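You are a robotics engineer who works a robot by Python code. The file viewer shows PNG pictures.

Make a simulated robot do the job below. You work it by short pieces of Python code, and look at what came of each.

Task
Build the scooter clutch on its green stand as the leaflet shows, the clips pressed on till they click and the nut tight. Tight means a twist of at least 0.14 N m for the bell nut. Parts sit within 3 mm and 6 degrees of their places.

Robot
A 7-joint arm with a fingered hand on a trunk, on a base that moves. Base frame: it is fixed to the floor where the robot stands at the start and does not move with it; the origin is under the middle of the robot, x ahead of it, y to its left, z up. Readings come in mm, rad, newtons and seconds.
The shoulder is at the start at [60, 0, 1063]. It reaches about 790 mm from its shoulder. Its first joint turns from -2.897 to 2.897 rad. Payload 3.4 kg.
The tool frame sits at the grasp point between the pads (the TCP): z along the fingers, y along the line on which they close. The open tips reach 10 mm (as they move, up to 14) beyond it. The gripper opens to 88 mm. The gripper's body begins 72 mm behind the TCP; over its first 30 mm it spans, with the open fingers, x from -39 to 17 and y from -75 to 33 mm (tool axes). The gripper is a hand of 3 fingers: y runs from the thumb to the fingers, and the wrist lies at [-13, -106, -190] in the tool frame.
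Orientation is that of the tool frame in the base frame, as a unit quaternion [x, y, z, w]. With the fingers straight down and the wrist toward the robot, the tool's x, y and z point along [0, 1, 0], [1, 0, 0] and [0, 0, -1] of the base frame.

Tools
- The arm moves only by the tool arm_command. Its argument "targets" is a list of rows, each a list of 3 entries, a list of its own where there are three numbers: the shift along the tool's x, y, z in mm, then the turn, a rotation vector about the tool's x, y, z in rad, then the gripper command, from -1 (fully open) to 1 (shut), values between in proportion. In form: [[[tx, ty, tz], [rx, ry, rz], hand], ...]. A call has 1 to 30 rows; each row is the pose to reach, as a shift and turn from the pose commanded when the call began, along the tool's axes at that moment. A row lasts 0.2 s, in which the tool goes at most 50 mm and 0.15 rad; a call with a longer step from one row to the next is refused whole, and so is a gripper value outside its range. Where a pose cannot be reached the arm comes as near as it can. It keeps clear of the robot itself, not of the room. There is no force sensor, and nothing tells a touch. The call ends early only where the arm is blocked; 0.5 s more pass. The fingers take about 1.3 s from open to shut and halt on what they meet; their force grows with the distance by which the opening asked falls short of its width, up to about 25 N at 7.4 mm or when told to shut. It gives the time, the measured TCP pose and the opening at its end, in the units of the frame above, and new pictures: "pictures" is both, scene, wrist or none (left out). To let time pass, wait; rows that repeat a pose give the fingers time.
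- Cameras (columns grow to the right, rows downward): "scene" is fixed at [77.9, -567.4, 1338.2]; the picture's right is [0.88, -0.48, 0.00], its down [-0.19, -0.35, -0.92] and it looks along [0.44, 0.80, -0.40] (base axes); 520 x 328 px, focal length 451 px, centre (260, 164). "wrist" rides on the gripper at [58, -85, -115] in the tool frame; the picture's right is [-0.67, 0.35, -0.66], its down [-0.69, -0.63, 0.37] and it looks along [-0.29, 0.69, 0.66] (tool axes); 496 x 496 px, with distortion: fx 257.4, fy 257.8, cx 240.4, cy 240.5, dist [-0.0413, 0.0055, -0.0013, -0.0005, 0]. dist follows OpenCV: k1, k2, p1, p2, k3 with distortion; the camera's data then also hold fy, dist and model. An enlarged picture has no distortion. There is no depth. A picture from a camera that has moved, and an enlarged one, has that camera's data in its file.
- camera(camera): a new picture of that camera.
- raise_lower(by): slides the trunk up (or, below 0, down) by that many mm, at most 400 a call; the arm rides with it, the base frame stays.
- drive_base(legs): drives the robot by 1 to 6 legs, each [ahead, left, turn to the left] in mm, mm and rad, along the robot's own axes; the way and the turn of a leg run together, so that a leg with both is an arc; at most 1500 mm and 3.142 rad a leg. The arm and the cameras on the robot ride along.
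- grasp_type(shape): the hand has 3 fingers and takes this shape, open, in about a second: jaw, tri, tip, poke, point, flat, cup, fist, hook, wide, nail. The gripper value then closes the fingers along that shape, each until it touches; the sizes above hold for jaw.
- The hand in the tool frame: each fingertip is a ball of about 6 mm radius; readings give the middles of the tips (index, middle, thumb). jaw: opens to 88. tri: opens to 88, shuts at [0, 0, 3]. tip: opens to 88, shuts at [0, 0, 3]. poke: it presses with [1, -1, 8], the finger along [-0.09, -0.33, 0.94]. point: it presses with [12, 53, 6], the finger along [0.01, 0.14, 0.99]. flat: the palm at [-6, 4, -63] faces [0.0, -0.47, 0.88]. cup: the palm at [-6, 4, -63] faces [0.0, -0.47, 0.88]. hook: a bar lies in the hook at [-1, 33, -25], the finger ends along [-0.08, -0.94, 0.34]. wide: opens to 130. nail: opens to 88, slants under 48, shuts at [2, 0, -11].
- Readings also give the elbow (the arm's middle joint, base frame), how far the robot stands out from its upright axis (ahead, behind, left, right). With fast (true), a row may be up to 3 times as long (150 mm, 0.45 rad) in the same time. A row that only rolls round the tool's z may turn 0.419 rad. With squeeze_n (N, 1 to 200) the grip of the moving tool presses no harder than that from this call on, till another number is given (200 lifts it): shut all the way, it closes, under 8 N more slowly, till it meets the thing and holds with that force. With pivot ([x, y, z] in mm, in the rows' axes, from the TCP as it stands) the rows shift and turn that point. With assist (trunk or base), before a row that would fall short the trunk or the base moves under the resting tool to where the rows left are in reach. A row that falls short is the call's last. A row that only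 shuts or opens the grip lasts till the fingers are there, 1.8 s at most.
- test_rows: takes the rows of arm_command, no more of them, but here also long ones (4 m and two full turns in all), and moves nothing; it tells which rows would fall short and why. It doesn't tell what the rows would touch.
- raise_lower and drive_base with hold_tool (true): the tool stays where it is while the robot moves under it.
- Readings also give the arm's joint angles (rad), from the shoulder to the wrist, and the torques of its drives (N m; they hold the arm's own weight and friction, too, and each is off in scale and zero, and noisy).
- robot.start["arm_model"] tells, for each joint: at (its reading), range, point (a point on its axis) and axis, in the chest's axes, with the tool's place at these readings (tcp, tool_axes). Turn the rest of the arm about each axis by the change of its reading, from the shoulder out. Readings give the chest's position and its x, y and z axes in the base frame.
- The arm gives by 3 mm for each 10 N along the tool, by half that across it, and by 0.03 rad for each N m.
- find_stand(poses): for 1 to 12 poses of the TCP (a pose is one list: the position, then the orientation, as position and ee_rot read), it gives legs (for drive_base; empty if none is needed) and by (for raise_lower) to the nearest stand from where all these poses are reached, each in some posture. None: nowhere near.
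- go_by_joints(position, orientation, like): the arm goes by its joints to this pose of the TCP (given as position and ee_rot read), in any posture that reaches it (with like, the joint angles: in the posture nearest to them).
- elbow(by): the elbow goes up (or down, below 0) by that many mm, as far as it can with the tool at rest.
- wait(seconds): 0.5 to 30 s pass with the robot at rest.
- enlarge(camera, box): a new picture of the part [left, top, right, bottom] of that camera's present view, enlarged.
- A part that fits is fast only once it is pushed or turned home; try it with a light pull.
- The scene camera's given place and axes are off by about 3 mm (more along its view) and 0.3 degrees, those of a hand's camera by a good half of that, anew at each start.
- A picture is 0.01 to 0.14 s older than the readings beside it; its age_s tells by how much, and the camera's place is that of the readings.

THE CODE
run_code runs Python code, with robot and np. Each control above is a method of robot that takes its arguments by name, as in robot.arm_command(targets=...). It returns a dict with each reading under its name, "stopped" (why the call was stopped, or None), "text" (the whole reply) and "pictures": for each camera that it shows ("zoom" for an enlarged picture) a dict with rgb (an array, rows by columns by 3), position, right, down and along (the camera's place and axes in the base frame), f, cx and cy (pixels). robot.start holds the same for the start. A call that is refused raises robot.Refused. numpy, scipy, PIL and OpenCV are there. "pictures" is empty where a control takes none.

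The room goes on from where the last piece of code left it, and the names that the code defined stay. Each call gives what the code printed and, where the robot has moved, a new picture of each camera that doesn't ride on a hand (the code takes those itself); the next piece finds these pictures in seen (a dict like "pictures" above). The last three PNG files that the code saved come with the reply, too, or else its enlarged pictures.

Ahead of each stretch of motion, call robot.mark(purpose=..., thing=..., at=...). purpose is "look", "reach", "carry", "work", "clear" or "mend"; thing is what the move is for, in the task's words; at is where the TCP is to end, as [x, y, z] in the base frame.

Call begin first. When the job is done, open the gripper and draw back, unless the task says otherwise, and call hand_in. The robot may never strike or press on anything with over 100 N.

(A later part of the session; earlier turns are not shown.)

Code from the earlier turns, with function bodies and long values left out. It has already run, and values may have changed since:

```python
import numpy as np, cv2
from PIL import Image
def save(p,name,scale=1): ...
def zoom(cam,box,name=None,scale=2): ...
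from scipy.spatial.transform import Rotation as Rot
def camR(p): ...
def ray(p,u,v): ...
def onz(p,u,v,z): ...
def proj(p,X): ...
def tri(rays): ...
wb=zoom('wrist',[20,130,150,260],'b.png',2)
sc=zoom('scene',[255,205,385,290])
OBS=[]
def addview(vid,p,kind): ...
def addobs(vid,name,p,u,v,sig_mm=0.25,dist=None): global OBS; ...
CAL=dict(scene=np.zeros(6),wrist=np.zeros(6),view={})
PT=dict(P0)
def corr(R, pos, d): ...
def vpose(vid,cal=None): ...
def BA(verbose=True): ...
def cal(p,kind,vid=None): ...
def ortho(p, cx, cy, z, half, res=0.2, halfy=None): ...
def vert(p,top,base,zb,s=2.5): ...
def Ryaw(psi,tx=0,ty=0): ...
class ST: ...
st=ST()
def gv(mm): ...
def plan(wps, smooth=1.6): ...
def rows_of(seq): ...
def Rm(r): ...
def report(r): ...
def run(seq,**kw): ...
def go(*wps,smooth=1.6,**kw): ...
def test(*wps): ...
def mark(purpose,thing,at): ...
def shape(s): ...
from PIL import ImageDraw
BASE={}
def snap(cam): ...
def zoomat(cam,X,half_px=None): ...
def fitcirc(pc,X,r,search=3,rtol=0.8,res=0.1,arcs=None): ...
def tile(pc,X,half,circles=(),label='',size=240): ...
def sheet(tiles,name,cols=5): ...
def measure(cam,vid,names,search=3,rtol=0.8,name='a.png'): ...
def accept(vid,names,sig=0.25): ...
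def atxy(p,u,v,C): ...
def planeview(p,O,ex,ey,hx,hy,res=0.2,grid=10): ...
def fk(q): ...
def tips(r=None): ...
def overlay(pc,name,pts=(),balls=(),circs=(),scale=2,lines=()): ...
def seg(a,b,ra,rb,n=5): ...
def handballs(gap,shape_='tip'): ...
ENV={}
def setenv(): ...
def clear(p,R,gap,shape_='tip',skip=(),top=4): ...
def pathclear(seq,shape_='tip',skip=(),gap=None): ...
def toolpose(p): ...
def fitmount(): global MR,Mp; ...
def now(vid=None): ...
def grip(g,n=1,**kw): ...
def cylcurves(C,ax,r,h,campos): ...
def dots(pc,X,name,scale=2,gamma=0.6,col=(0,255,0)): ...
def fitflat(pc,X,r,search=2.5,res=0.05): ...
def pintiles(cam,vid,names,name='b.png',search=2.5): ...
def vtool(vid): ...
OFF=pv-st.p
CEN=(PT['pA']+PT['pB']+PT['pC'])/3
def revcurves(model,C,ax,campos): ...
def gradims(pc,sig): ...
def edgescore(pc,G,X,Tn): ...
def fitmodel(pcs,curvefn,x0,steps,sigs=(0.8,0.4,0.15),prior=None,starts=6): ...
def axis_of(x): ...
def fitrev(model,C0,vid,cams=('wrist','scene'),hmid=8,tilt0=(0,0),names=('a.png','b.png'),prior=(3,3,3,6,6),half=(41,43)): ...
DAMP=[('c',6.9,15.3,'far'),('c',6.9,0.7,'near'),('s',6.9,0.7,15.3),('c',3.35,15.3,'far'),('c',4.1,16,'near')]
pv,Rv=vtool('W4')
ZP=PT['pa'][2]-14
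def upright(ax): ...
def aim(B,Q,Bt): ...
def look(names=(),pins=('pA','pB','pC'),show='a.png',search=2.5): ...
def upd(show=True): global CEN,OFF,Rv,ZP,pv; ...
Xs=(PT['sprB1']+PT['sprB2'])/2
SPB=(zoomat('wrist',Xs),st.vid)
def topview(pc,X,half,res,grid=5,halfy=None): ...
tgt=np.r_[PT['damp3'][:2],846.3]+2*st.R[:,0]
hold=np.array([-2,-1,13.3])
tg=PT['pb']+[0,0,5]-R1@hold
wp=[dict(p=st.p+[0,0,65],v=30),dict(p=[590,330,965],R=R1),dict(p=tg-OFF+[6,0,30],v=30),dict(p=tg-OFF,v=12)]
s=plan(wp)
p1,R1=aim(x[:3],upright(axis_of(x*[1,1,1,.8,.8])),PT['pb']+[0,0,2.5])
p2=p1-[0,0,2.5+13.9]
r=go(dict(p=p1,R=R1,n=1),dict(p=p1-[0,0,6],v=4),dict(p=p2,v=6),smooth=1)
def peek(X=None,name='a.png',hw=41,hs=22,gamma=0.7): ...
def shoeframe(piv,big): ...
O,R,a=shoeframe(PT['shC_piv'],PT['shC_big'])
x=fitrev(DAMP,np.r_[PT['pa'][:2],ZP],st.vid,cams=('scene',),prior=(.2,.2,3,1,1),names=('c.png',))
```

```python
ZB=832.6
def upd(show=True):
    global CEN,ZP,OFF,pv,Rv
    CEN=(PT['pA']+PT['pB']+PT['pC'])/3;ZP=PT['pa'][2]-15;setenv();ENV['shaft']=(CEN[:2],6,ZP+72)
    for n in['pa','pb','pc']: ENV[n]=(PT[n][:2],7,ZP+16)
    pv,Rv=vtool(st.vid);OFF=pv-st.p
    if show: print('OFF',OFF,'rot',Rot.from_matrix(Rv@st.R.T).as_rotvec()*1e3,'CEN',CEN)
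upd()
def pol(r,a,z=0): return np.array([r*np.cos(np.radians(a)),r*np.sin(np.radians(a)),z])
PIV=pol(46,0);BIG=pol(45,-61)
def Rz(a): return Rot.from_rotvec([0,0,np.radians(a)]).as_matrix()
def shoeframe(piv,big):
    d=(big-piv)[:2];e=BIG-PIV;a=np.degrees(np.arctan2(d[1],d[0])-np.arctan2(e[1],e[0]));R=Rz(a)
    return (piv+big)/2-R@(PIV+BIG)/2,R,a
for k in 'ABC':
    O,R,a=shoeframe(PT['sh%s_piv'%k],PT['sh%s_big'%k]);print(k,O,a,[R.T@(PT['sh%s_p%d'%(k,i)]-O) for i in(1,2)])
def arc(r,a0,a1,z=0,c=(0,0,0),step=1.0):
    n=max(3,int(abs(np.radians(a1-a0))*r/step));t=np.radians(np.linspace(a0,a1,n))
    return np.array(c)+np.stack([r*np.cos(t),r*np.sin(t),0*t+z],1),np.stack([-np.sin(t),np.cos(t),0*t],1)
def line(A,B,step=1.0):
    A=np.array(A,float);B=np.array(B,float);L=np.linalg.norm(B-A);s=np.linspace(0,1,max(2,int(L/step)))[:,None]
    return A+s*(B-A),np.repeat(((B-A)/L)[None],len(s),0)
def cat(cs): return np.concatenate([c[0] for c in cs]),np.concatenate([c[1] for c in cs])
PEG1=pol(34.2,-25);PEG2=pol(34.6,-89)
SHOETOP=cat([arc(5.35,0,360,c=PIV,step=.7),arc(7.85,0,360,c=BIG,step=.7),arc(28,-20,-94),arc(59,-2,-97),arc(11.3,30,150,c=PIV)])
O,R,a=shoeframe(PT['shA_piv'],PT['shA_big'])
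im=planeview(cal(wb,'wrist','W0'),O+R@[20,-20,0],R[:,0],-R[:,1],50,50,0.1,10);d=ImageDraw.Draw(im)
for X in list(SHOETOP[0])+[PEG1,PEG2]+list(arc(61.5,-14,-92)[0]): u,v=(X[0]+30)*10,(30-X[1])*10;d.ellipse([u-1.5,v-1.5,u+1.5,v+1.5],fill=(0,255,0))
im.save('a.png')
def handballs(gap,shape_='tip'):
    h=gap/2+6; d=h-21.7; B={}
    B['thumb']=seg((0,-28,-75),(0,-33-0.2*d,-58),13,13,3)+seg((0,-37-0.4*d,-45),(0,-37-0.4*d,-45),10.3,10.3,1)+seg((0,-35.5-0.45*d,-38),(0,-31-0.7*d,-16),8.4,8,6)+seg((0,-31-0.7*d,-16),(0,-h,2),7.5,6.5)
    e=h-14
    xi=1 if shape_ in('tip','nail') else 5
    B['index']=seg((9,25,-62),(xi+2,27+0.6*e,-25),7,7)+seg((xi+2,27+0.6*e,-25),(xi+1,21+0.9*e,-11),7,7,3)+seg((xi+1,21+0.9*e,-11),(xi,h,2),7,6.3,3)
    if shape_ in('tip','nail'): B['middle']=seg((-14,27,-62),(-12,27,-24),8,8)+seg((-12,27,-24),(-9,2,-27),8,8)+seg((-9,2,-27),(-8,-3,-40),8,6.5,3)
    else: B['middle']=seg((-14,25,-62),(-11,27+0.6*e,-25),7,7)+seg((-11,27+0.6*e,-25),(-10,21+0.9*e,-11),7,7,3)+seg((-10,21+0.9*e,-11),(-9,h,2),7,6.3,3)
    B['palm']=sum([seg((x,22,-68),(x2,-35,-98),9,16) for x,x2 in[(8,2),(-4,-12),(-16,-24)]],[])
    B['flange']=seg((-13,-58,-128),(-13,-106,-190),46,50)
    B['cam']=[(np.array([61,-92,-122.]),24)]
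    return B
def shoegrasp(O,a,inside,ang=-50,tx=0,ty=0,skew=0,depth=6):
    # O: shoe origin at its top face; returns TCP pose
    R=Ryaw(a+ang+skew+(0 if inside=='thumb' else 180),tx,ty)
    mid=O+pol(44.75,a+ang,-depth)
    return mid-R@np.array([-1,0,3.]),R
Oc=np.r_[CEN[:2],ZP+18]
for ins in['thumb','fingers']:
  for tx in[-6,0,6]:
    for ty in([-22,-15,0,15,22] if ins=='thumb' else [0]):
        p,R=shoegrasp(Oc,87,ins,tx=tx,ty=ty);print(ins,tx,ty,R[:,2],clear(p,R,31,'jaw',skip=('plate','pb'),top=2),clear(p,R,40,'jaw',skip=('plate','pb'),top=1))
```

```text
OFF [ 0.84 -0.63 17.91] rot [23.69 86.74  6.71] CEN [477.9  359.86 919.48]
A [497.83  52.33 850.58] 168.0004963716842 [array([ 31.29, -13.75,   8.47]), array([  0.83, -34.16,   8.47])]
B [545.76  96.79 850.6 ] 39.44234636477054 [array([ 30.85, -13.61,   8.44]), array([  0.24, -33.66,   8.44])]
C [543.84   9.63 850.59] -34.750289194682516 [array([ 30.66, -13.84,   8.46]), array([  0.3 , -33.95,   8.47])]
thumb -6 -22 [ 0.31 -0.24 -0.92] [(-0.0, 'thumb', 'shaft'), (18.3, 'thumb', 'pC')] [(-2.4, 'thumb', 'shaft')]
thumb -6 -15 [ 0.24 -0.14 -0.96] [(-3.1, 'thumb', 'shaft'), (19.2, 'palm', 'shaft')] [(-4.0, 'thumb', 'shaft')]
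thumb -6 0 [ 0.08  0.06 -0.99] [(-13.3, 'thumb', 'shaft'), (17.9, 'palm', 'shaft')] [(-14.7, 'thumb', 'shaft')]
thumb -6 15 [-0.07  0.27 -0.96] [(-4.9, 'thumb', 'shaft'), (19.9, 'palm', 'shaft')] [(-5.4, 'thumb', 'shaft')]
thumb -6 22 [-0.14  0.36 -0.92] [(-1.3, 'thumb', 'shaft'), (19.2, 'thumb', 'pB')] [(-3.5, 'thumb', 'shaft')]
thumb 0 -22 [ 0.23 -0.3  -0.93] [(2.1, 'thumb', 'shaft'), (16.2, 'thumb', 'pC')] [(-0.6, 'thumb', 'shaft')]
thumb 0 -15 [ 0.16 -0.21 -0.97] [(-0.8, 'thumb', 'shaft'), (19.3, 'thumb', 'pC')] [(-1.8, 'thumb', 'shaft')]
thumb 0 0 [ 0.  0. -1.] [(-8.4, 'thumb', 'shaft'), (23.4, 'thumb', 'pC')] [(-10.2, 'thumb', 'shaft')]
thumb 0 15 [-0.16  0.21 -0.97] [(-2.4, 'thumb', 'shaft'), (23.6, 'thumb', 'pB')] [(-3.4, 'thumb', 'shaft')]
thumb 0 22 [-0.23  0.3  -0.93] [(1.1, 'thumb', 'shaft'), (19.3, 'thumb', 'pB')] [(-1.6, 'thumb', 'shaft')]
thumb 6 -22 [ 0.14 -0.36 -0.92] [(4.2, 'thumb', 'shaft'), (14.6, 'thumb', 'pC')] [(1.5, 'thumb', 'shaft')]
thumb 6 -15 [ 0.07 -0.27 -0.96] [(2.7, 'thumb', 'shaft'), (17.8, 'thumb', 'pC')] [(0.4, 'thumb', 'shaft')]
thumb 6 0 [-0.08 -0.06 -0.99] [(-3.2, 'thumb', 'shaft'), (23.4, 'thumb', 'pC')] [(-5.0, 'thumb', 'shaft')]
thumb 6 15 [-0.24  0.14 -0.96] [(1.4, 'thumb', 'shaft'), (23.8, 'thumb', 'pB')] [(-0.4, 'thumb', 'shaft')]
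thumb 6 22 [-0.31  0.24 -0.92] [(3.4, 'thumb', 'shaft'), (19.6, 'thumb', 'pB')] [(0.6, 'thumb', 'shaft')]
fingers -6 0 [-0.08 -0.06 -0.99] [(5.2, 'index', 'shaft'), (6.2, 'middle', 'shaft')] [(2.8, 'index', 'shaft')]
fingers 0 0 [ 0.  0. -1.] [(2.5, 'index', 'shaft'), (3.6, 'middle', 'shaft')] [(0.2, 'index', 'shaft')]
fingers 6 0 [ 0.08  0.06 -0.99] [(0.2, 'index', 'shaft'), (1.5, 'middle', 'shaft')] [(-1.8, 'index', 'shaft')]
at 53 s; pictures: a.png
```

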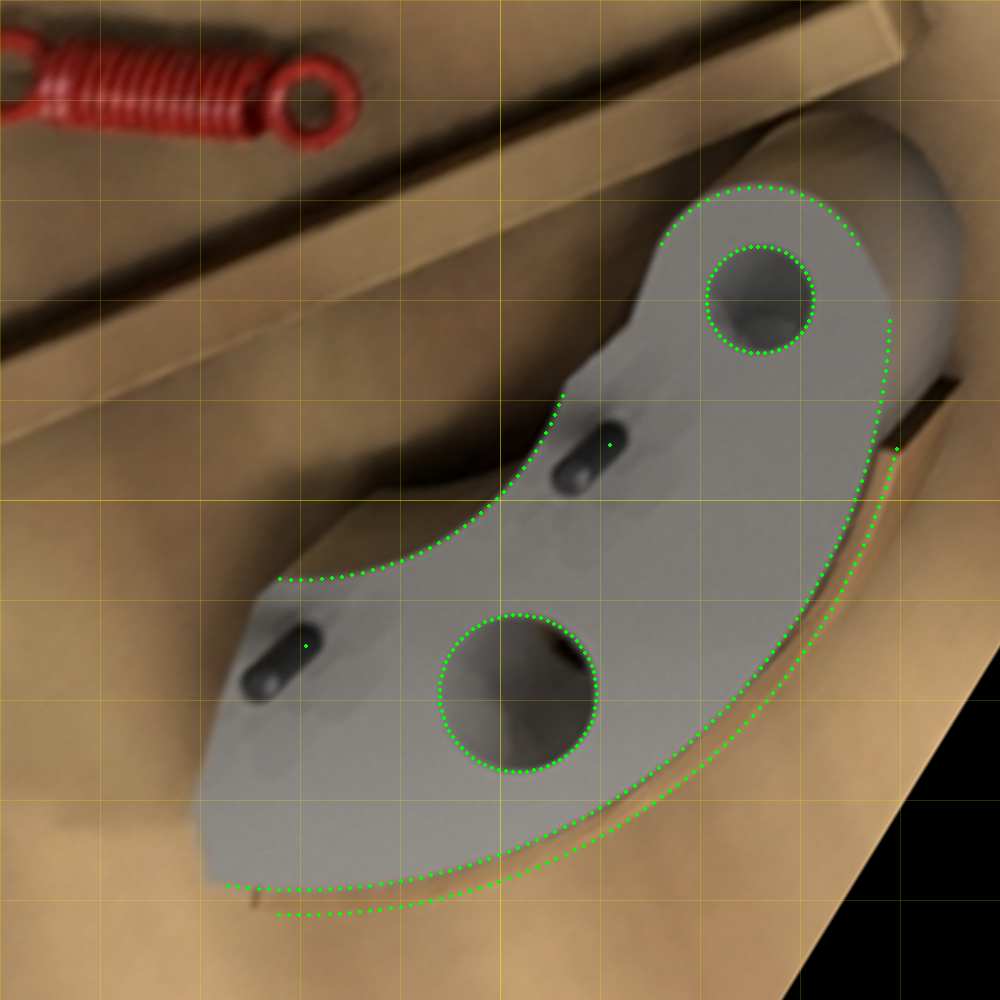

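```python
OFF=np.array([0.2,-1.3,-0.4]);PEG1=pol(34,-24);PEG2=pol(34,-90)
SLOT={k:np.degrees(np.arctan2(*(PT['p'+k]-CEN)[1::-1])) for k in 'ABC'};print(SLOT)
O,R,a=shoeframe(PT['shB_piv'],PT['shB_big'])
gp,gR=shoegrasp(O,a,'thumb',ang=-49,tx=3,ty=24,depth=5.5)
print(gp,(gp+np.array([[5.5,22.7,3.1],[-9.5,22.7,3.6],[0.5,-22.7,2.3]])@gR.T))
pp_,pR=shoegrasp(Oc,SLOT['C'],'thumb',ang=-49,tx=3,ty=24,depth=5.5);print(clear(pp_,pR,31,'jaw',skip=('plate','pb')))
wp=[dict(p=st.p+[3,0,42],v=22),dict(p=[560,300,960],g=gv(50)),dict(p=gp-OFF+[0,20,75],R=gR),dict(p=gp-OFF+[0,0,32],v=25)]
s=plan(wp);print(pathclear(s,'jaw',skip=('pb',)));test(*wp,dict(p=gp),dict(p=gp+[0,0,120]),dict(p=pp_+[0,0,70],R=pR),dict(p=pp_))
mark('reach','shoe',gp)
r=run(s)
look(['shB_piv','shB_big','nut','sp1','sp2','sp3','bellhub','bellh3','bellh4','ringh1','shA_big','shA_piv'],[],show='a.png')
save(BASE['wrist'],'b.png',2)
```

```text
{'A': np.float64(-152.84485014542582), 'B': np.float64(-32.960989347876755), 'C': np.float64(87.10301670505461)}
[590.    89.03 848.25] [[613.34  91.73 846.5 ]
 [610.91  78.44 839.95]
 [567.72  93.95 847.51]]
[(2.5, 'thumb', 'shaft'), (18.5, 'thumb', 'pB'), (23.7, 'thumb', 'pC'), (33.9, 'palm', 'shaft')]
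[(7.0, 'thumb', 'pC', 0), (11.7, 'thumb', 'shaft', 2), (15.5, 'thumb', 'pC', 1)]
every row is in reach
fingertips at the last pose, as now bent (base frame): [[523.0, 402.0, 895.0], [531.0, 391.0, 890.0], [499.0, 376.0, 896.0]]
t 56.2 pos [590.5, 89.1, 881.4] err [ 0.7  -1.23  0.75] rot err mrad [-1.31  0.96  1.93] gap 49.7 stopped None
  tips [[6.3, 31.2, 3.7], [-10.1, 31.3, 4.3], [0.3, -31.4, 3.0]] q [0.415, 0.71, 0.562, 1.747, -0.517, 0.12, 0.705] tq [-0.32, -10.42, 2.38, -3.93, -0.02, -0.54, 0.1]
W11 {'shB_piv': [0.6, -1.1], 'shB_big': [0.6, -1.5], 'nut': [0.5, -0.8], 'sp1': [0.5, -0.9], 'sp2': [1.3, -0.9], 'sp3': [1.5, -0.8], 'bellhub': [1.1, -0.2], 'bellh3': [0.8, -0.4], 'bellh4': [1.0, -0.6], 'ringh1': [1.5, 0.7]}
at 56 s; pictures: scene, a.png, b.png
```

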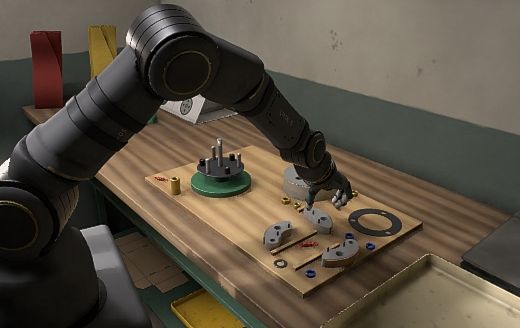

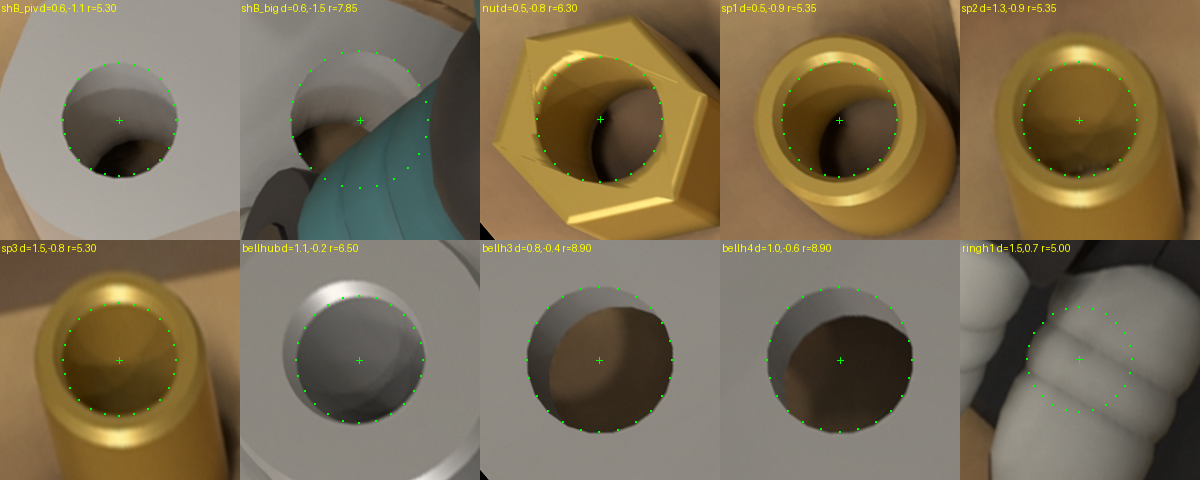

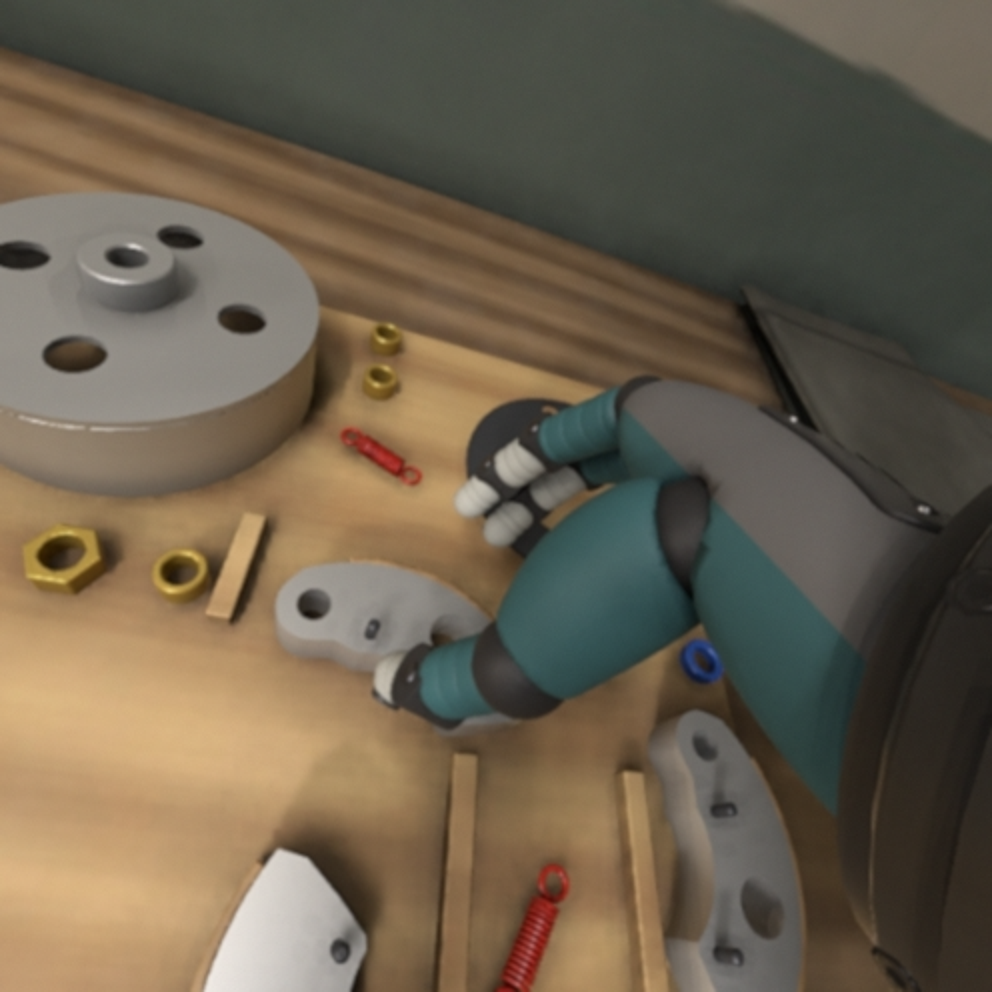

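```python
accept(st.vid,['shB_piv','nut','sp1','sp2','sp3','bellhub','bellh3','bellh4'],0.12)
measure('wrist',st.vid,['clip2','shC_piv','shC_big'],search=2.5,rtol=0.25,name='c.png');accept(st.vid,['clip2','shC_piv','shC_big'],0.2)
BA(False);upd();print(PT['shB_piv'],PT['ringh1'],CAL['wrist'])
STR=(zoom('wrist',[190,350,336,496]),st.vid);STR2=(zoom('wrist',[70,240,152,322]),st.vid)
O,R,a=shoeframe(PT['shB_piv'],PT['shB_big'])
gp,gR=shoegrasp(O,a,'thumb',ang=-49,tx=3,ty=24,depth=5.3)
go(dict(p=gp-OFF+[0,0,15],R=gR,v=12),dict(p=gp-OFF,v=8))
r=grip(1,squeeze_n=20)
look(['nut','sp1','bellhub','bellh3','bellh4'],[],show=None);accept(st.vid,['nut','sp1','bellh3','bellh4'],0.12);BA(False);upd()
def shoecurves(x,cp,Rb=np.eye(3)):
    # x: position of the grasp middle on the top face, rotvec deg (base axes) applied after Rb
    R=Rot.from_rotvec(np.radians(x[3:])).as_matrix()@Rb;O=x[:3]-R@SMID;c=R.T@(cp-O)
    cs=[SHOETOP]
    for pg in(PEG1,PEG2):
        e=np.cross([0,0,1],c-pg);e/=np.linalg.norm(e)
        cs+=[line(pg+s*1.9*e+[0,0,.5],pg+s*1.9*e+[0,0,7.5],.6) for s in(1,-1)]
    for (X,T),sg,cen in[(arc(28,-20,-94,-18),-1,0),(arc(11.3,30,150,-18,c=PIV),1,PIV),(arc(61.7,-14,-92,-17),1,0)]:
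        n=(X-cen)*[1,1,0];n/=np.linalg.norm(n,axis=1)[:,None];v=c-X;v/=np.linalg.norm(v,axis=1)[:,None];m=sg*(n*v).sum(1)>0.05
        cs.append((X[m],T[m]))
    X,T=cat(cs);return O+X@R.T,T@R.T
SMID=pol(44.75,-49)
def showfit(pcs,fn,x,name,size=700,step=1):
    ims=[]
    for pc in pcs:
        X=fn(x,pc['position'])[0];uv=proj(pc,X);sc_=float(np.clip(size*0.85/np.ptp(uv,axis=0).max(),1,8));im=dots(pc,X[::step],None,scale=sc_,gamma=0.75);c=(uv.min(0)+uv.max(0))/2*sc_
        ims.append(im.crop([int(c[0]-size/2),int(c[1]-size/2),int(c[0]-size/2)+size,int(c[1]-size/2)+size]))
    sheet(ims,name)
def fitshoe(O0,R0,name='a.png',cams=('wrist','scene')):
    m=O0+R0@SMID;pcs=[cal(zoomat(c,O0+R0@pol(40,-42,-4),85 if c=='wrist' else 43),c,st.vid if c=='wrist' else None) for c in cams]
    fn=lambda x,cp:shoecurves(x,cp,R0)
    x,s=fitmodel(pcs,fn,list(m)+[0,0,0],[1.5,1.5,1.5,2.5,2.5,2.5],sigs=(1.2,0.5,0.2),prior=np.array([4,4,4,6,6,6]))
    showfit(pcs,fn,x,name);R=Rot.from_rotvec(np.radians(x[3:])).as_matrix()@R0;O=x[:3]-R@SMID
    print('shoe shift',x[:3]-m,'turn',x[3:],'score %.3f'%s,'tilt',np.degrees(R[:2,2]));return O,R
Os,Rs=fitshoe(O,R)
```

```text
OFF [ 0.52 -1.49  0.44] rot [0.3  1.49 5.09] CEN [477.97 359.68 918.59]
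[581.23 125.75 849.8 ] [655.83  66.76 833.58] [ 0.6   1.38 -0.59  0.46  0.13  2.75]
t 57.9 pos [590.9, 88.6, 847.3] err [ 1.53 -1.64  0.09] rot err mrad [-1.31  0.97  3.56] gap 49.7 stopped None
  tips [[6.3, 31.2, 3.7], [-8.9, 30.2, 4.4], [0.3, -31.4, 3.0]] q [0.344, 0.775, 0.469, 1.737, -0.524, 0.04, 0.714] tq [-0.57, -10.36, 1.94, -3.1, 0.02, -0.32, 0.06]
t 59.6 pos [589.4, 89.6, 846.4] err [ 0.03 -0.64 -0.81] rot err mrad [-1.82 -2.1   4.46] gap 24.8 stopped None
  tips [[4.7, 19.5, 3.6], [-9.0, 19.2, 2.6], [-0.8, -20.0, 3.4]] q [0.342, 0.775, 0.468, 1.737, -0.522, 0.037, 0.714] tq [0.3, -11.36, 1.9, -3.97, 0.01, -0.28, 0.04]
W12 {'nut': [0.5, 0.4], 'sp1': [0.4, 0.5], 'bellhub': [0.4, 0.7], 'bellh3': [0.2, 0.4], 'bellh4': [0.1, 0.4]}
OFF [ 0.91 -0.99 -0.05] rot [-0.52  0.38  6.47] CEN [477.98 359.71 919.02]
shoe shift [-0.5  -0.08  0.58] turn [ 0.22 -0.06  0.33] score 0.256 tilt [-0.06 -0.22]
at 60 s; pictures: scene, c.png, a.png
```

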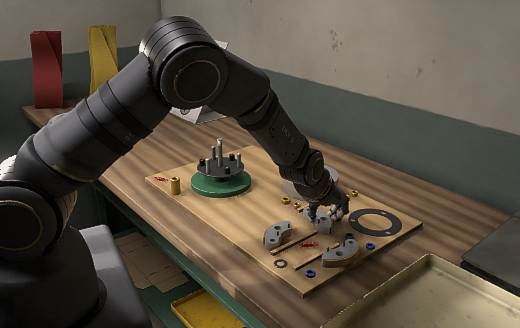

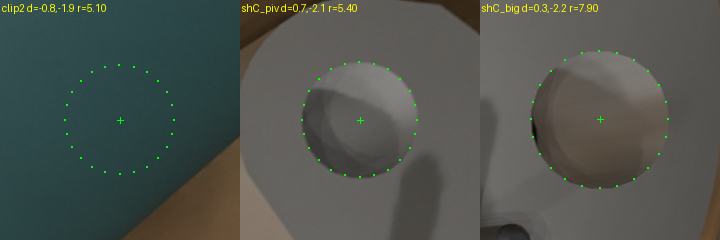

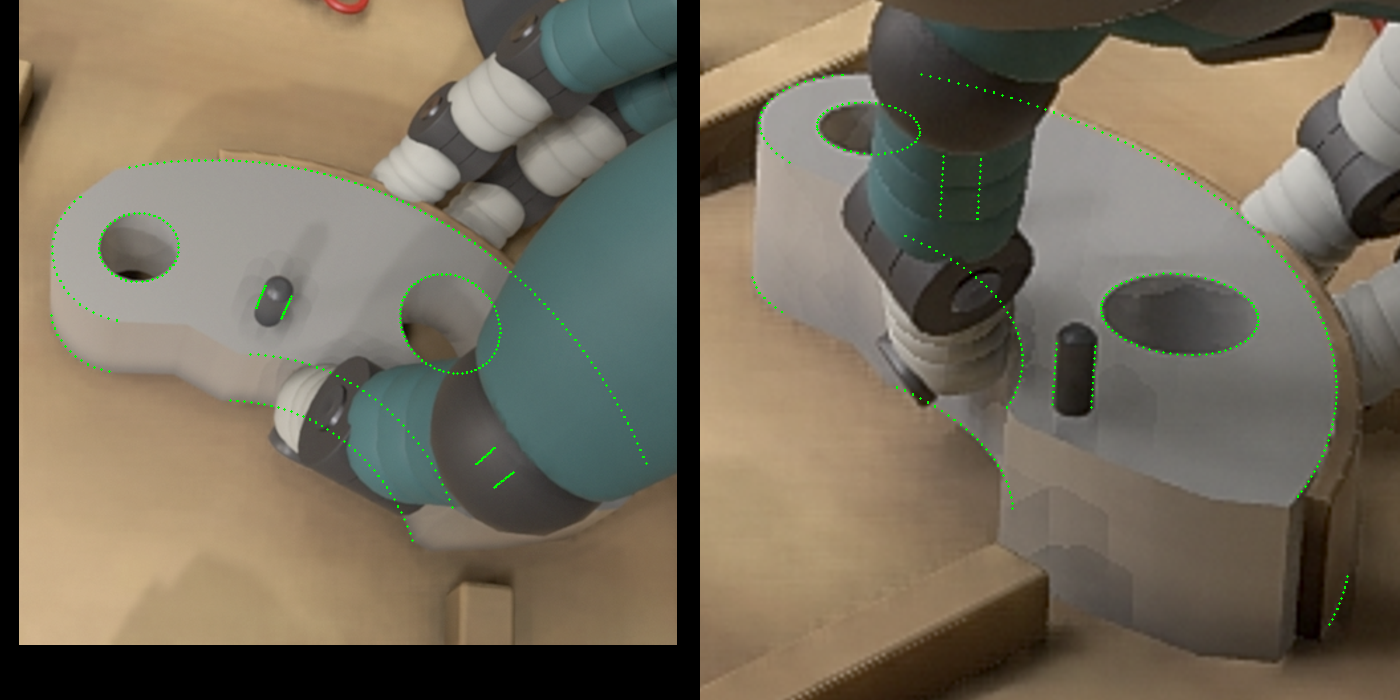

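```python
OBS[:]=[o for o in OBS if not(o[0]=='W11' and o[1]=='clip2')];BA(False);upd()
Os,Rs=fitshoe(O,R)
SLOT={k:np.degrees(np.arctan2(*(PT['p'+k]-CEN)[1::-1])) for k in 'ABC'}
def shoetarget(k,zbot): return np.r_[CEN[:2],zbot+18],Rz(SLOT[k])
Ot,Rt=shoetarget('C',PT['pC'][2]+5)
p1,R1=aim(Os,Rt@Rs.T,Ot);out=pol(1,SLOT['C']-49)
wp=[dict(p=st.p+[0,0,25],v=12),dict(p=st.p+[0,20,90],v=28),dict(p=p1+45*out+[10,-30,28],R=R1,v=35),dict(p=p1+6*out+[0,0,20],v=22),dict(p=p1,v=10)]
s=plan(wp);print(pathclear(s,'jaw',gap=28))
mark('carry','shoe',p1-[0,0,42])
r=run(s)
look([],['pA','pB','pC','pc','pa','shaft'] if False else ['pA','pB','pC','pc','pa'],show='b.png')
save(BASE['wrist'],'c.png',2)
```

```text
OFF [ 0.93 -0.99 -0.06] rot [-0.51  0.39  6.44] CEN [477.97 359.73 919.05]
shoe shift [-0.43 -0.04  0.56] turn [ 0.21 -0.12  0.42] score 0.256 tilt [-0.12 -0.21]
[(2.5, 'thumb', 'shaft', 18), (3.9, 'thumb', 'shaft', 17), (9.8, 'thumb', 'shaft', 16)]
t 63.8 pos [513.3, 387.5, 937.5] err [ 0.98 -0.66 -1.38] rot err mrad [ 2.91 -0.5   2.27] gap 23.4 stopped None
  tips [[5.6, 18.0, 2.3], [-9.5, 18.6, 4.0], [-0.8, -21.9, 2.9]] q [0.024, 1.042, 1.0, 1.246, -0.593, 0.607, 0.271] tq [0.07, -13.33, 5.69, -4.42, 0.3, -0.84, 0.15]
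W13 {'pA': [0.4, -0.3], 'pB': [0.7, -0.4], 'pC': [-0.4, 0.3], 'pc': [0.4, -0.3], 'pa': [0.5, -0.4]}
at 64 s; pictures: scene, a.png, b.png, c.png
```

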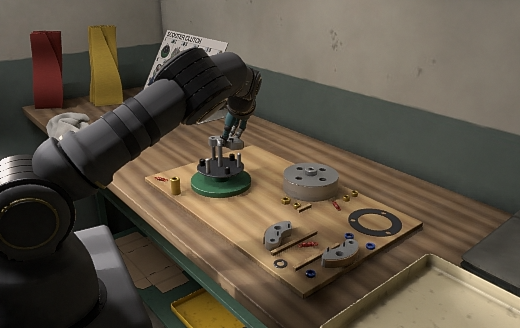

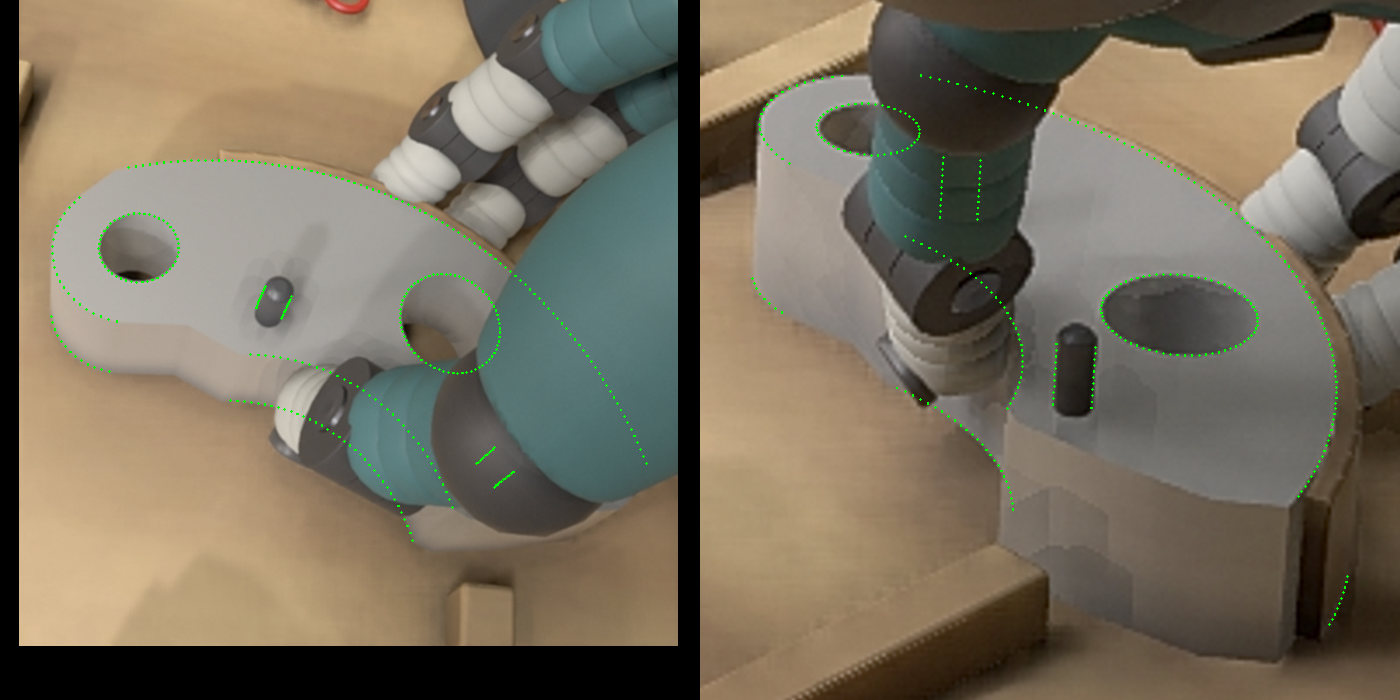

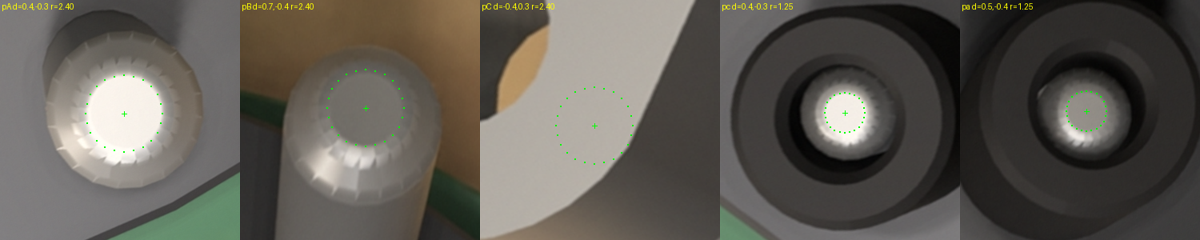

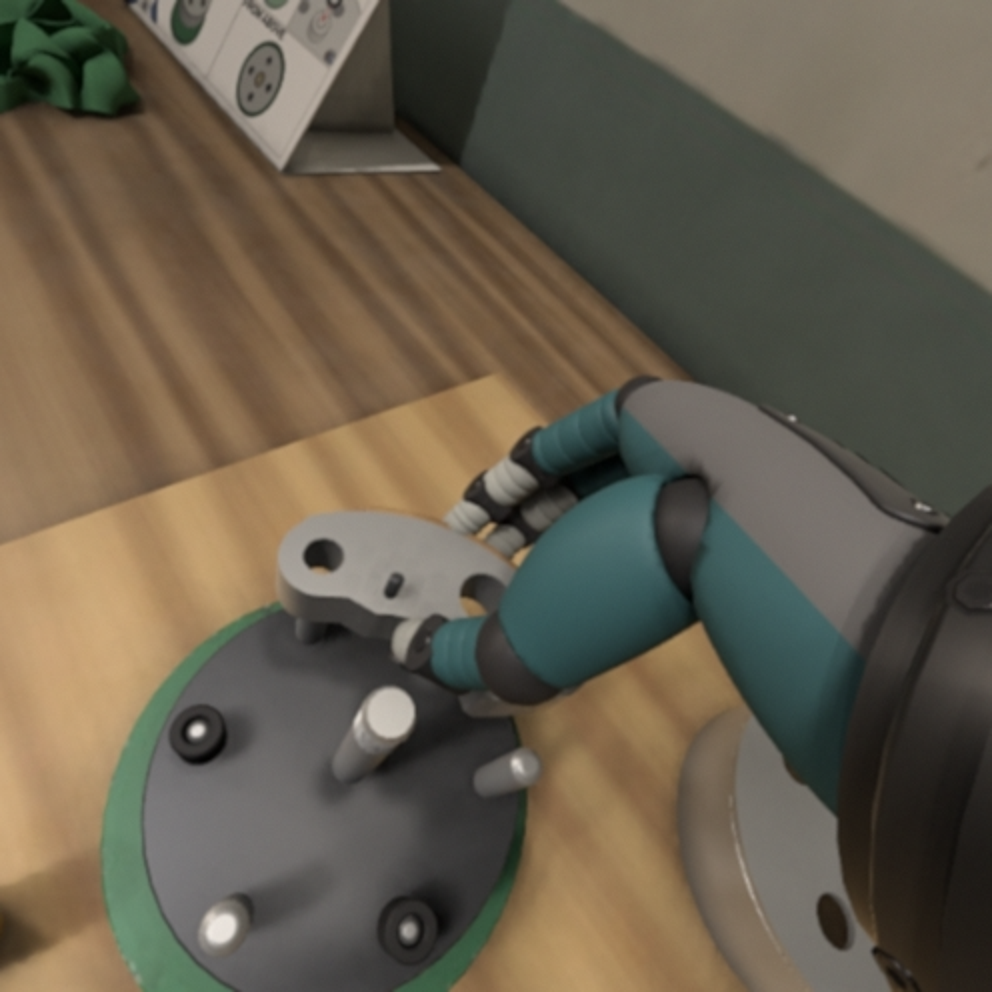

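```python
accept(st.vid,['pA','pB','pc','pa'],0.1);BA(False);upd()
Os,Rs=fitshoe(Ot,Rt)
def shoeerr(k,Os,Rs):
    print('pivot bottom - pin top',Os+Rs@(PIV-[0,0,18])-PT['p'+k],' big hole bottom - short pin',Os+Rs@(BIG-[0,0,18])-PT[dict(A='pc',B='pa',C='pb')[k]])
shoeerr('C',Os,Rs)
peek(st.p,'b.png',60,35)
```

```text
OFF [ 0.97 -0.68 -1.5 ] rot [0.72 1.49 1.69] CEN [478.05 359.73 918.8 ]
shoe shift [-0.63 -1.43 -1.36] turn [ 0.45  0.99 -1.03] score 0.299 tilt [ 0.99 -0.46]
pivot bottom - pin top [-0.68 -0.77  4.61]  big hole bottom - short pin [-1.34 -1.47 25.52]
at 64 s; pictures: a.png, b.png
```

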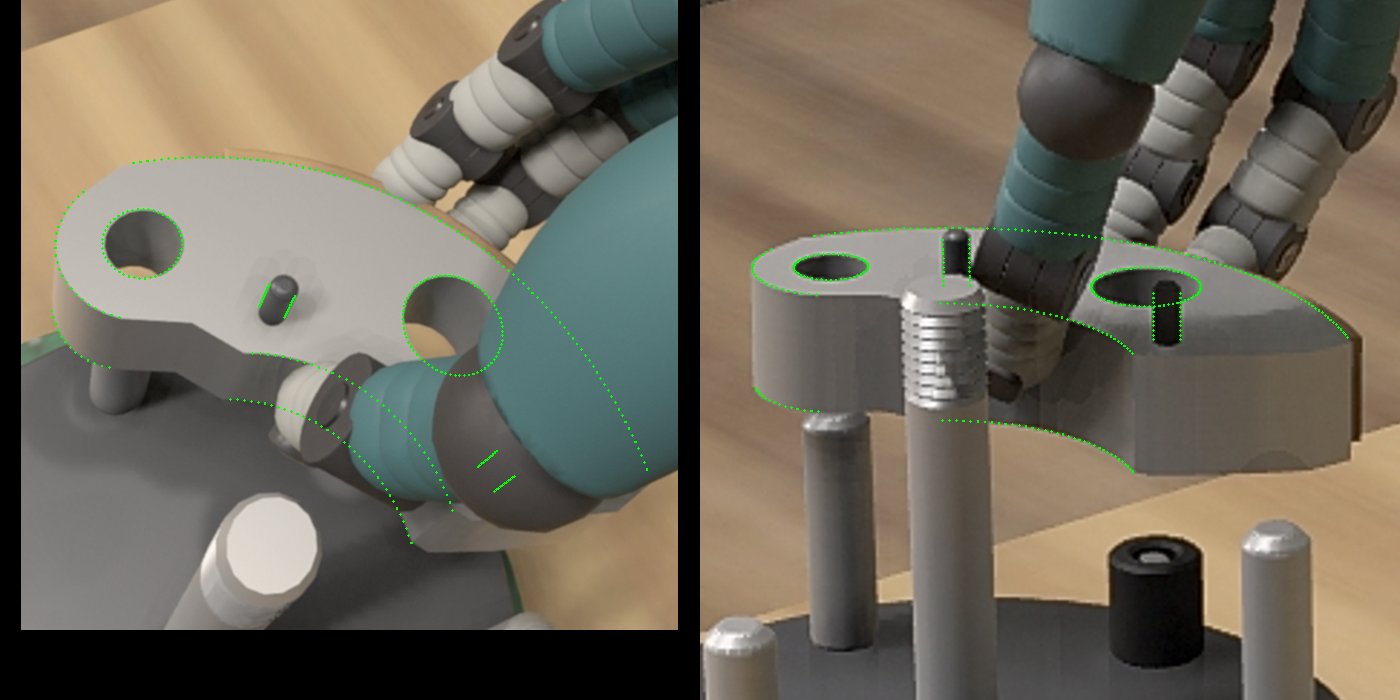

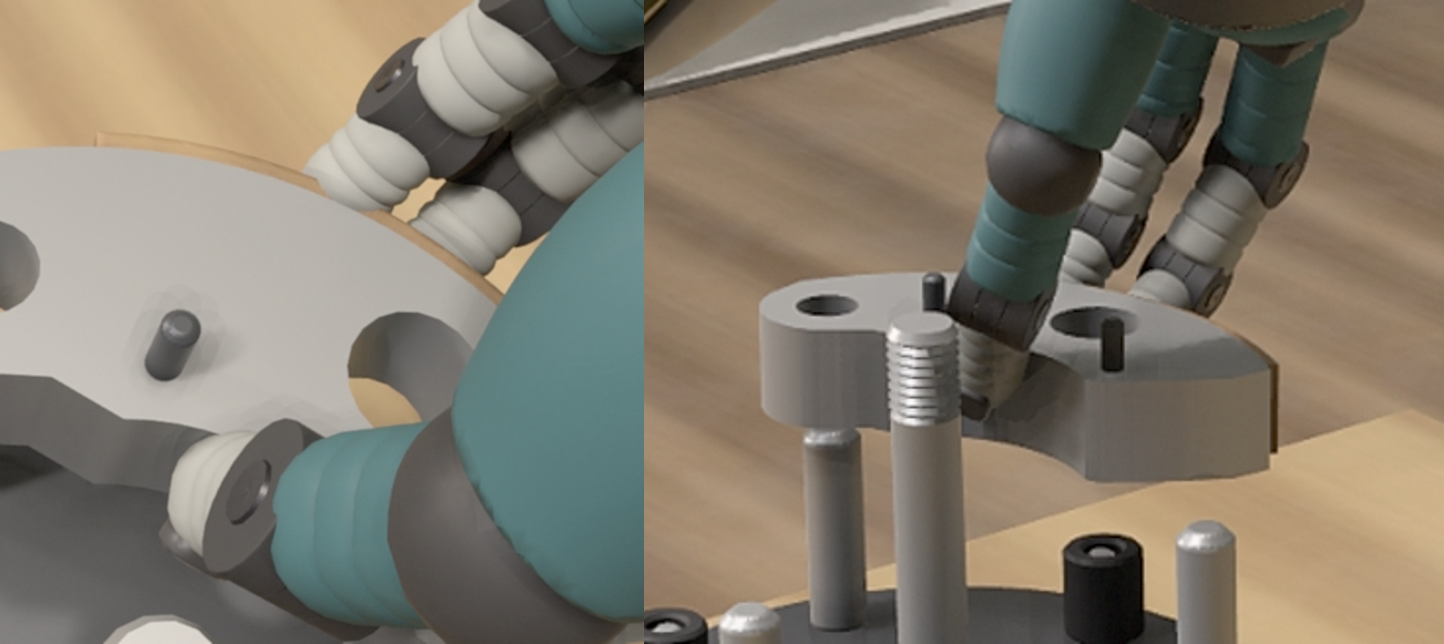

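```python
Ot,Rt=shoetarget('C',PT['pC'][2]+2.5);p1,R1=aim(Os,Rt@Rs.T,Ot)
r=go(dict(p=p1,R=R1,n=1),dict(p=p1-[0,0,7],v=4),dict(p=p1-[0,0,20.5],v=6),smooth=1)
look([],['pA','pB','pc','pa'],show=None);accept(st.vid,['pA','pB','pc','pa'],0.1);BA(False);upd()
Os,Rs=fitshoe(Ot-[0,0,20.5],Rt);shoeerr('C',Os,Rs)
```

```text
t 65.3 pos [514.3, 387.9, 916.8] err [ 1.27 -1.67 -0.17] rot err mrad [0.21 2.25 0.11] gap 23.5 stopped None
  tips [[5.6, 18.0, 2.3], [-9.5, 18.6, 4.0], [-1.5, -22.3, 2.9]] q [0.009, 1.075, 0.974, 1.248, -0.609, 0.571, 0.25] tq [-0.04, -13.49, 5.77, -4.19, 0.26, -0.84, 0.14]
W14 {'pA': [-0.8, -0.8], 'pB': [-0.5, -0.9], 'pc': [-0.7, -0.9], 'pa': [-0.7, -1.0]}
OFF [ 0.58 -0.87 -0.61] rot [-0.76  2.53 -0.31] CEN [478.04 359.63 918.81]
shoe shift [-0.16 -0.09  0.45] turn [-0.07  0.41  0.57] score 0.287 tilt [0.41 0.07]
pivot bottom - pin top [ -0.43  -0.38 -17.34]  big hole bottom - short pin [-0.34 -0.05  4.18]
at 65 s; pictures: scene, a.png
```

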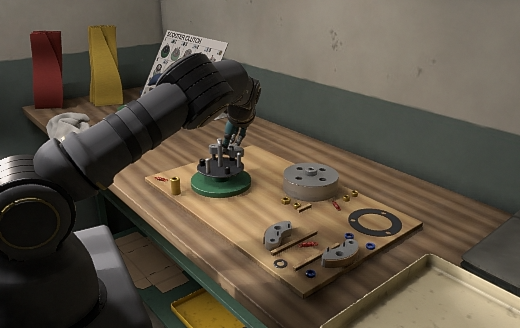

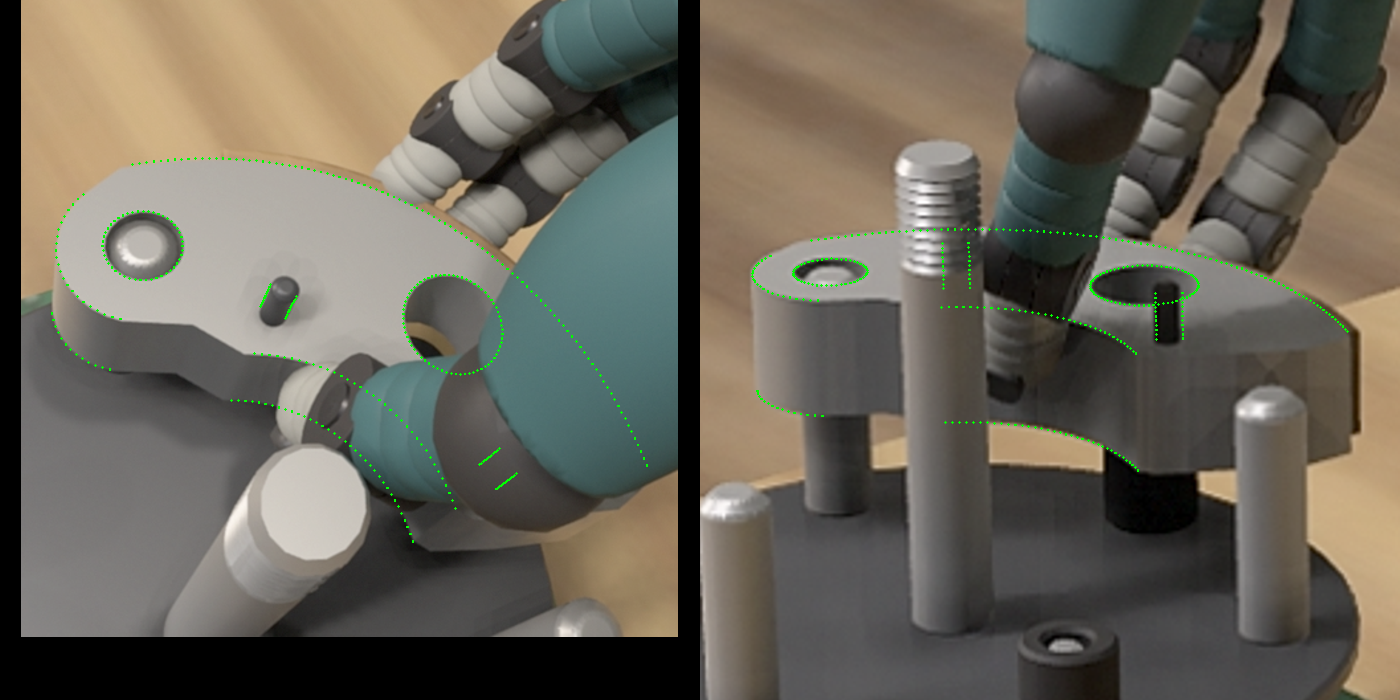

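```python
r=go(dict(p=st.p+[0.3,0.1,-6],v=4),dict(p=st.p+[0.3,0.1,-19.3],v=6),smooth=1)
snap('wrist');snap('scene');look([],['pA','pB','pc','pa'],show=None);accept(st.vid,['pA','pB','pc','pa'],0.1);BA(False);upd()
Ot,Rt=shoetarget('C',ZP);Os,Rs=fitshoe(Ot,Rt);shoeerr('C',Os,Rs)
print(clear(st.p+OFF+out,st.R,38,'jaw',skip=('plate','pb')))
```

```text
t 66.5 pos [515.7, 388.0, 897.8] err [ 2.37 -1.67  0.13] rot err mrad [0.21 2.25 0.11] gap 23.8 stopped None
  tips [[5.6, 18.0, 2.3], [-9.5, 18.5, 3.5], [-1.5, -20.5, 3.4]] q [0.002, 1.107, 0.953, 1.253, -0.618, 0.534, 0.243] tq [1.28, -13.45, 4.39, -3.76, 0.03, -0.39, 0.02]
W15 {'pA': [0.9, 0.9], 'pB': [0.0, 1.0], 'pc': [0.8, 0.4], 'pa': [0.6, 1.1]}
OFF [ 0.84 -0.9  -0.21] rot [ 1.4   3.4  -0.26] CEN [478.03 359.76 918.71]
shoe shift [0.66 0.31 0.08] turn [0.1  0.17 1.45] score 0.239 tilt [ 0.17 -0.1 ]
pivot bottom - pin top [  0.18  -0.55 -36.52]  big hole bottom - short pin [  0.64   0.38 -14.9 ]
[(2.1, 'thumb', 'shaft'), (19.5, 'thumb', 'pB'), (23.4, 'thumb', 'pC'), (33.6, 'palm', 'shaft')]
at 67 s; pictures: scene, a.png
```

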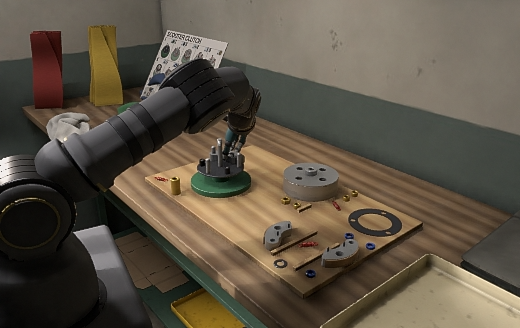

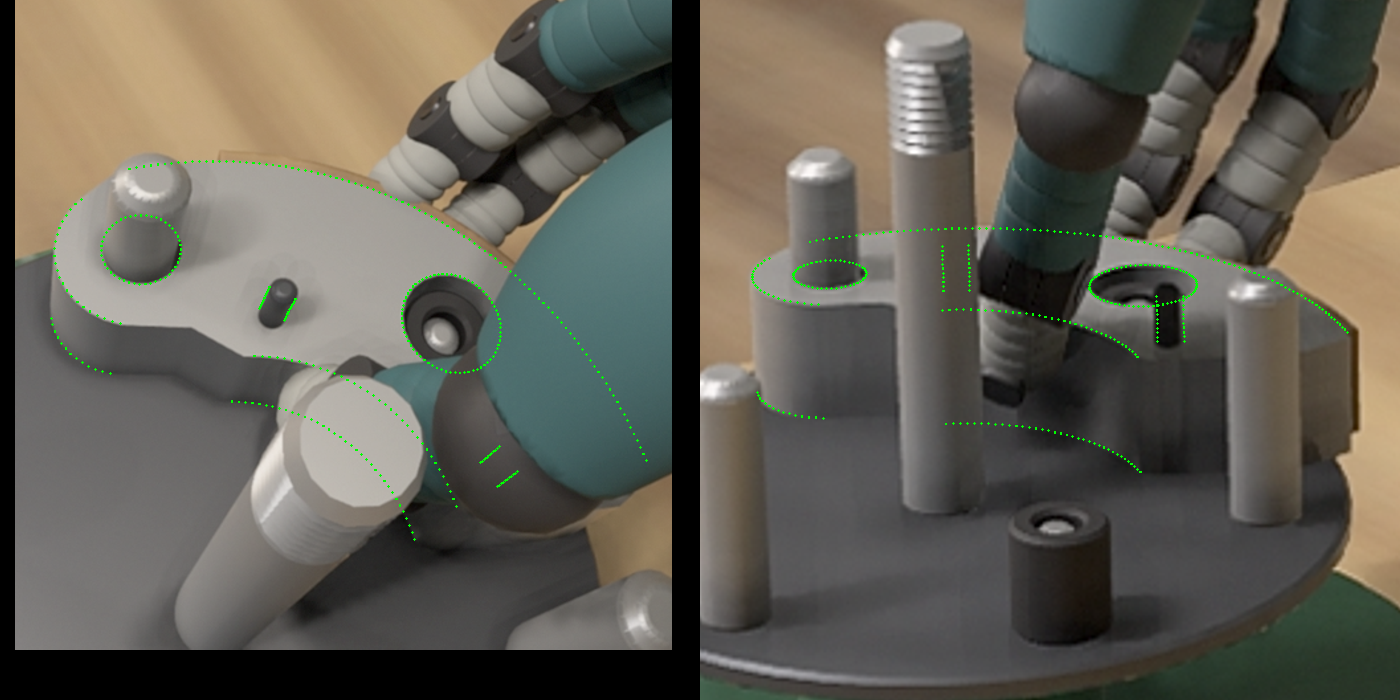

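```python
mark('clear','shoe',st.p+[8,-4,60])
grip(gv(39))
ZB=PT['shB_piv'][2]-18;print(ZB)
# strip corners seen in the scene and first wrist pictures
for n,(u,v,u2,v2) in dict(s1a=(176,449,247,541),s1b=(200,461,280,560),s1c=(626,252,600,251),s1d=(604,238,575,232),s2a=(387,595,520,706),s2b=(414,610,551,720),s2c=(843,378,813,404),s2d=(818,361,790,387)).items():
    X,e=tri([ray(cal(sc,'scene'),u/2.5,v/2.5),ray(cal(wb,'wrist','W0'),u2/2,v2/2)]);PT[n]=X;print(n,X,np.round(e,2))
def stripdist(X):
    out=[]
    for s_ in('s1','s2'):
        A=(PT[s_+'a']+PT[s_+'b'])/2;B=(PT[s_+'c']+PT[s_+'d'])/2;u=(B-A)[:2];L=np.linalg.norm(u);u/=L;d=(X-A)[:2]
        dx=max(0,-d@u,d@u-L);dy=max(0,abs(np.cross(u,d))-3.3);dz=max(0,X[2]-A[2]);out.append(np.sqrt(dx*dx+dy*dy+dz*dz)-6.3)
    return round(min(out),1)
for k in 'CA':
    O,R,a=shoeframe(PT['sh%s_piv'%k],PT['sh%s_big'%k]);gp,gR=shoegrasp(O,a,'fingers',ang=-49,tx=-5,depth=6.5)
    T=gp+np.array([[6,30,3.5],[-10,30,4],[0.5,-30,2.6]])@gR.T;print(k,a-49+180,gp,T,[stripdist(t) for t in T])
```

```text
t 67.7 pos [513.3, 389.9, 896.5] err [-0.03  0.23 -1.17] rot err mrad [ 0.35  2.63 -0.74] gap 38.6 stopped None
  tips [[4.5, 25.8, 3.4], [-9.0, 26.0, 2.9], [-1.1, -26.5, 2.9]] q [0.0, 1.107, 0.951, 1.253, -0.618, 0.534, 0.243] tq [0.21, -12.66, 4.87, -3.56, 0.11, -0.43, 0.05]
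831.841623747779
s1a [438.35  43.77 839.17] [0.44 0.44]
s1b [439.57  36.9  840.08] [0.64 0.64]
s1c [557.85  60.16 839.24] [0.11 0.11]
s1d [556.92  66.92 839.19] [0.15 0.15]
s2a [449.79 -15.1  838.91] [0.52 0.52]
s2b [451.8  -21.46 839.07] [0.39 0.39]
s2c [569.49   1.35 838.87] [0.1 0.1]
s2d [568.14   8.   839.33] [0.24 0.24]
C 96.21923484463701 [547.86 -35.43 846.33] [[538.63  -6.07 845.45]
 [554.53  -4.29 844.96]
 [550.58 -64.97 841.12]] [np.float64(0.3), np.float64(0.3), np.float64(55.3)]
A 298.9991817181099 [477.01  92.   846.31] [[496.9   68.5  845.43]
 [482.92  60.71 844.94]
 [463.07 118.18 841.1 ]] [np.float64(8.1), np.float64(3.5), np.float64(62.2)]
at 68 s; pictures: scene
```

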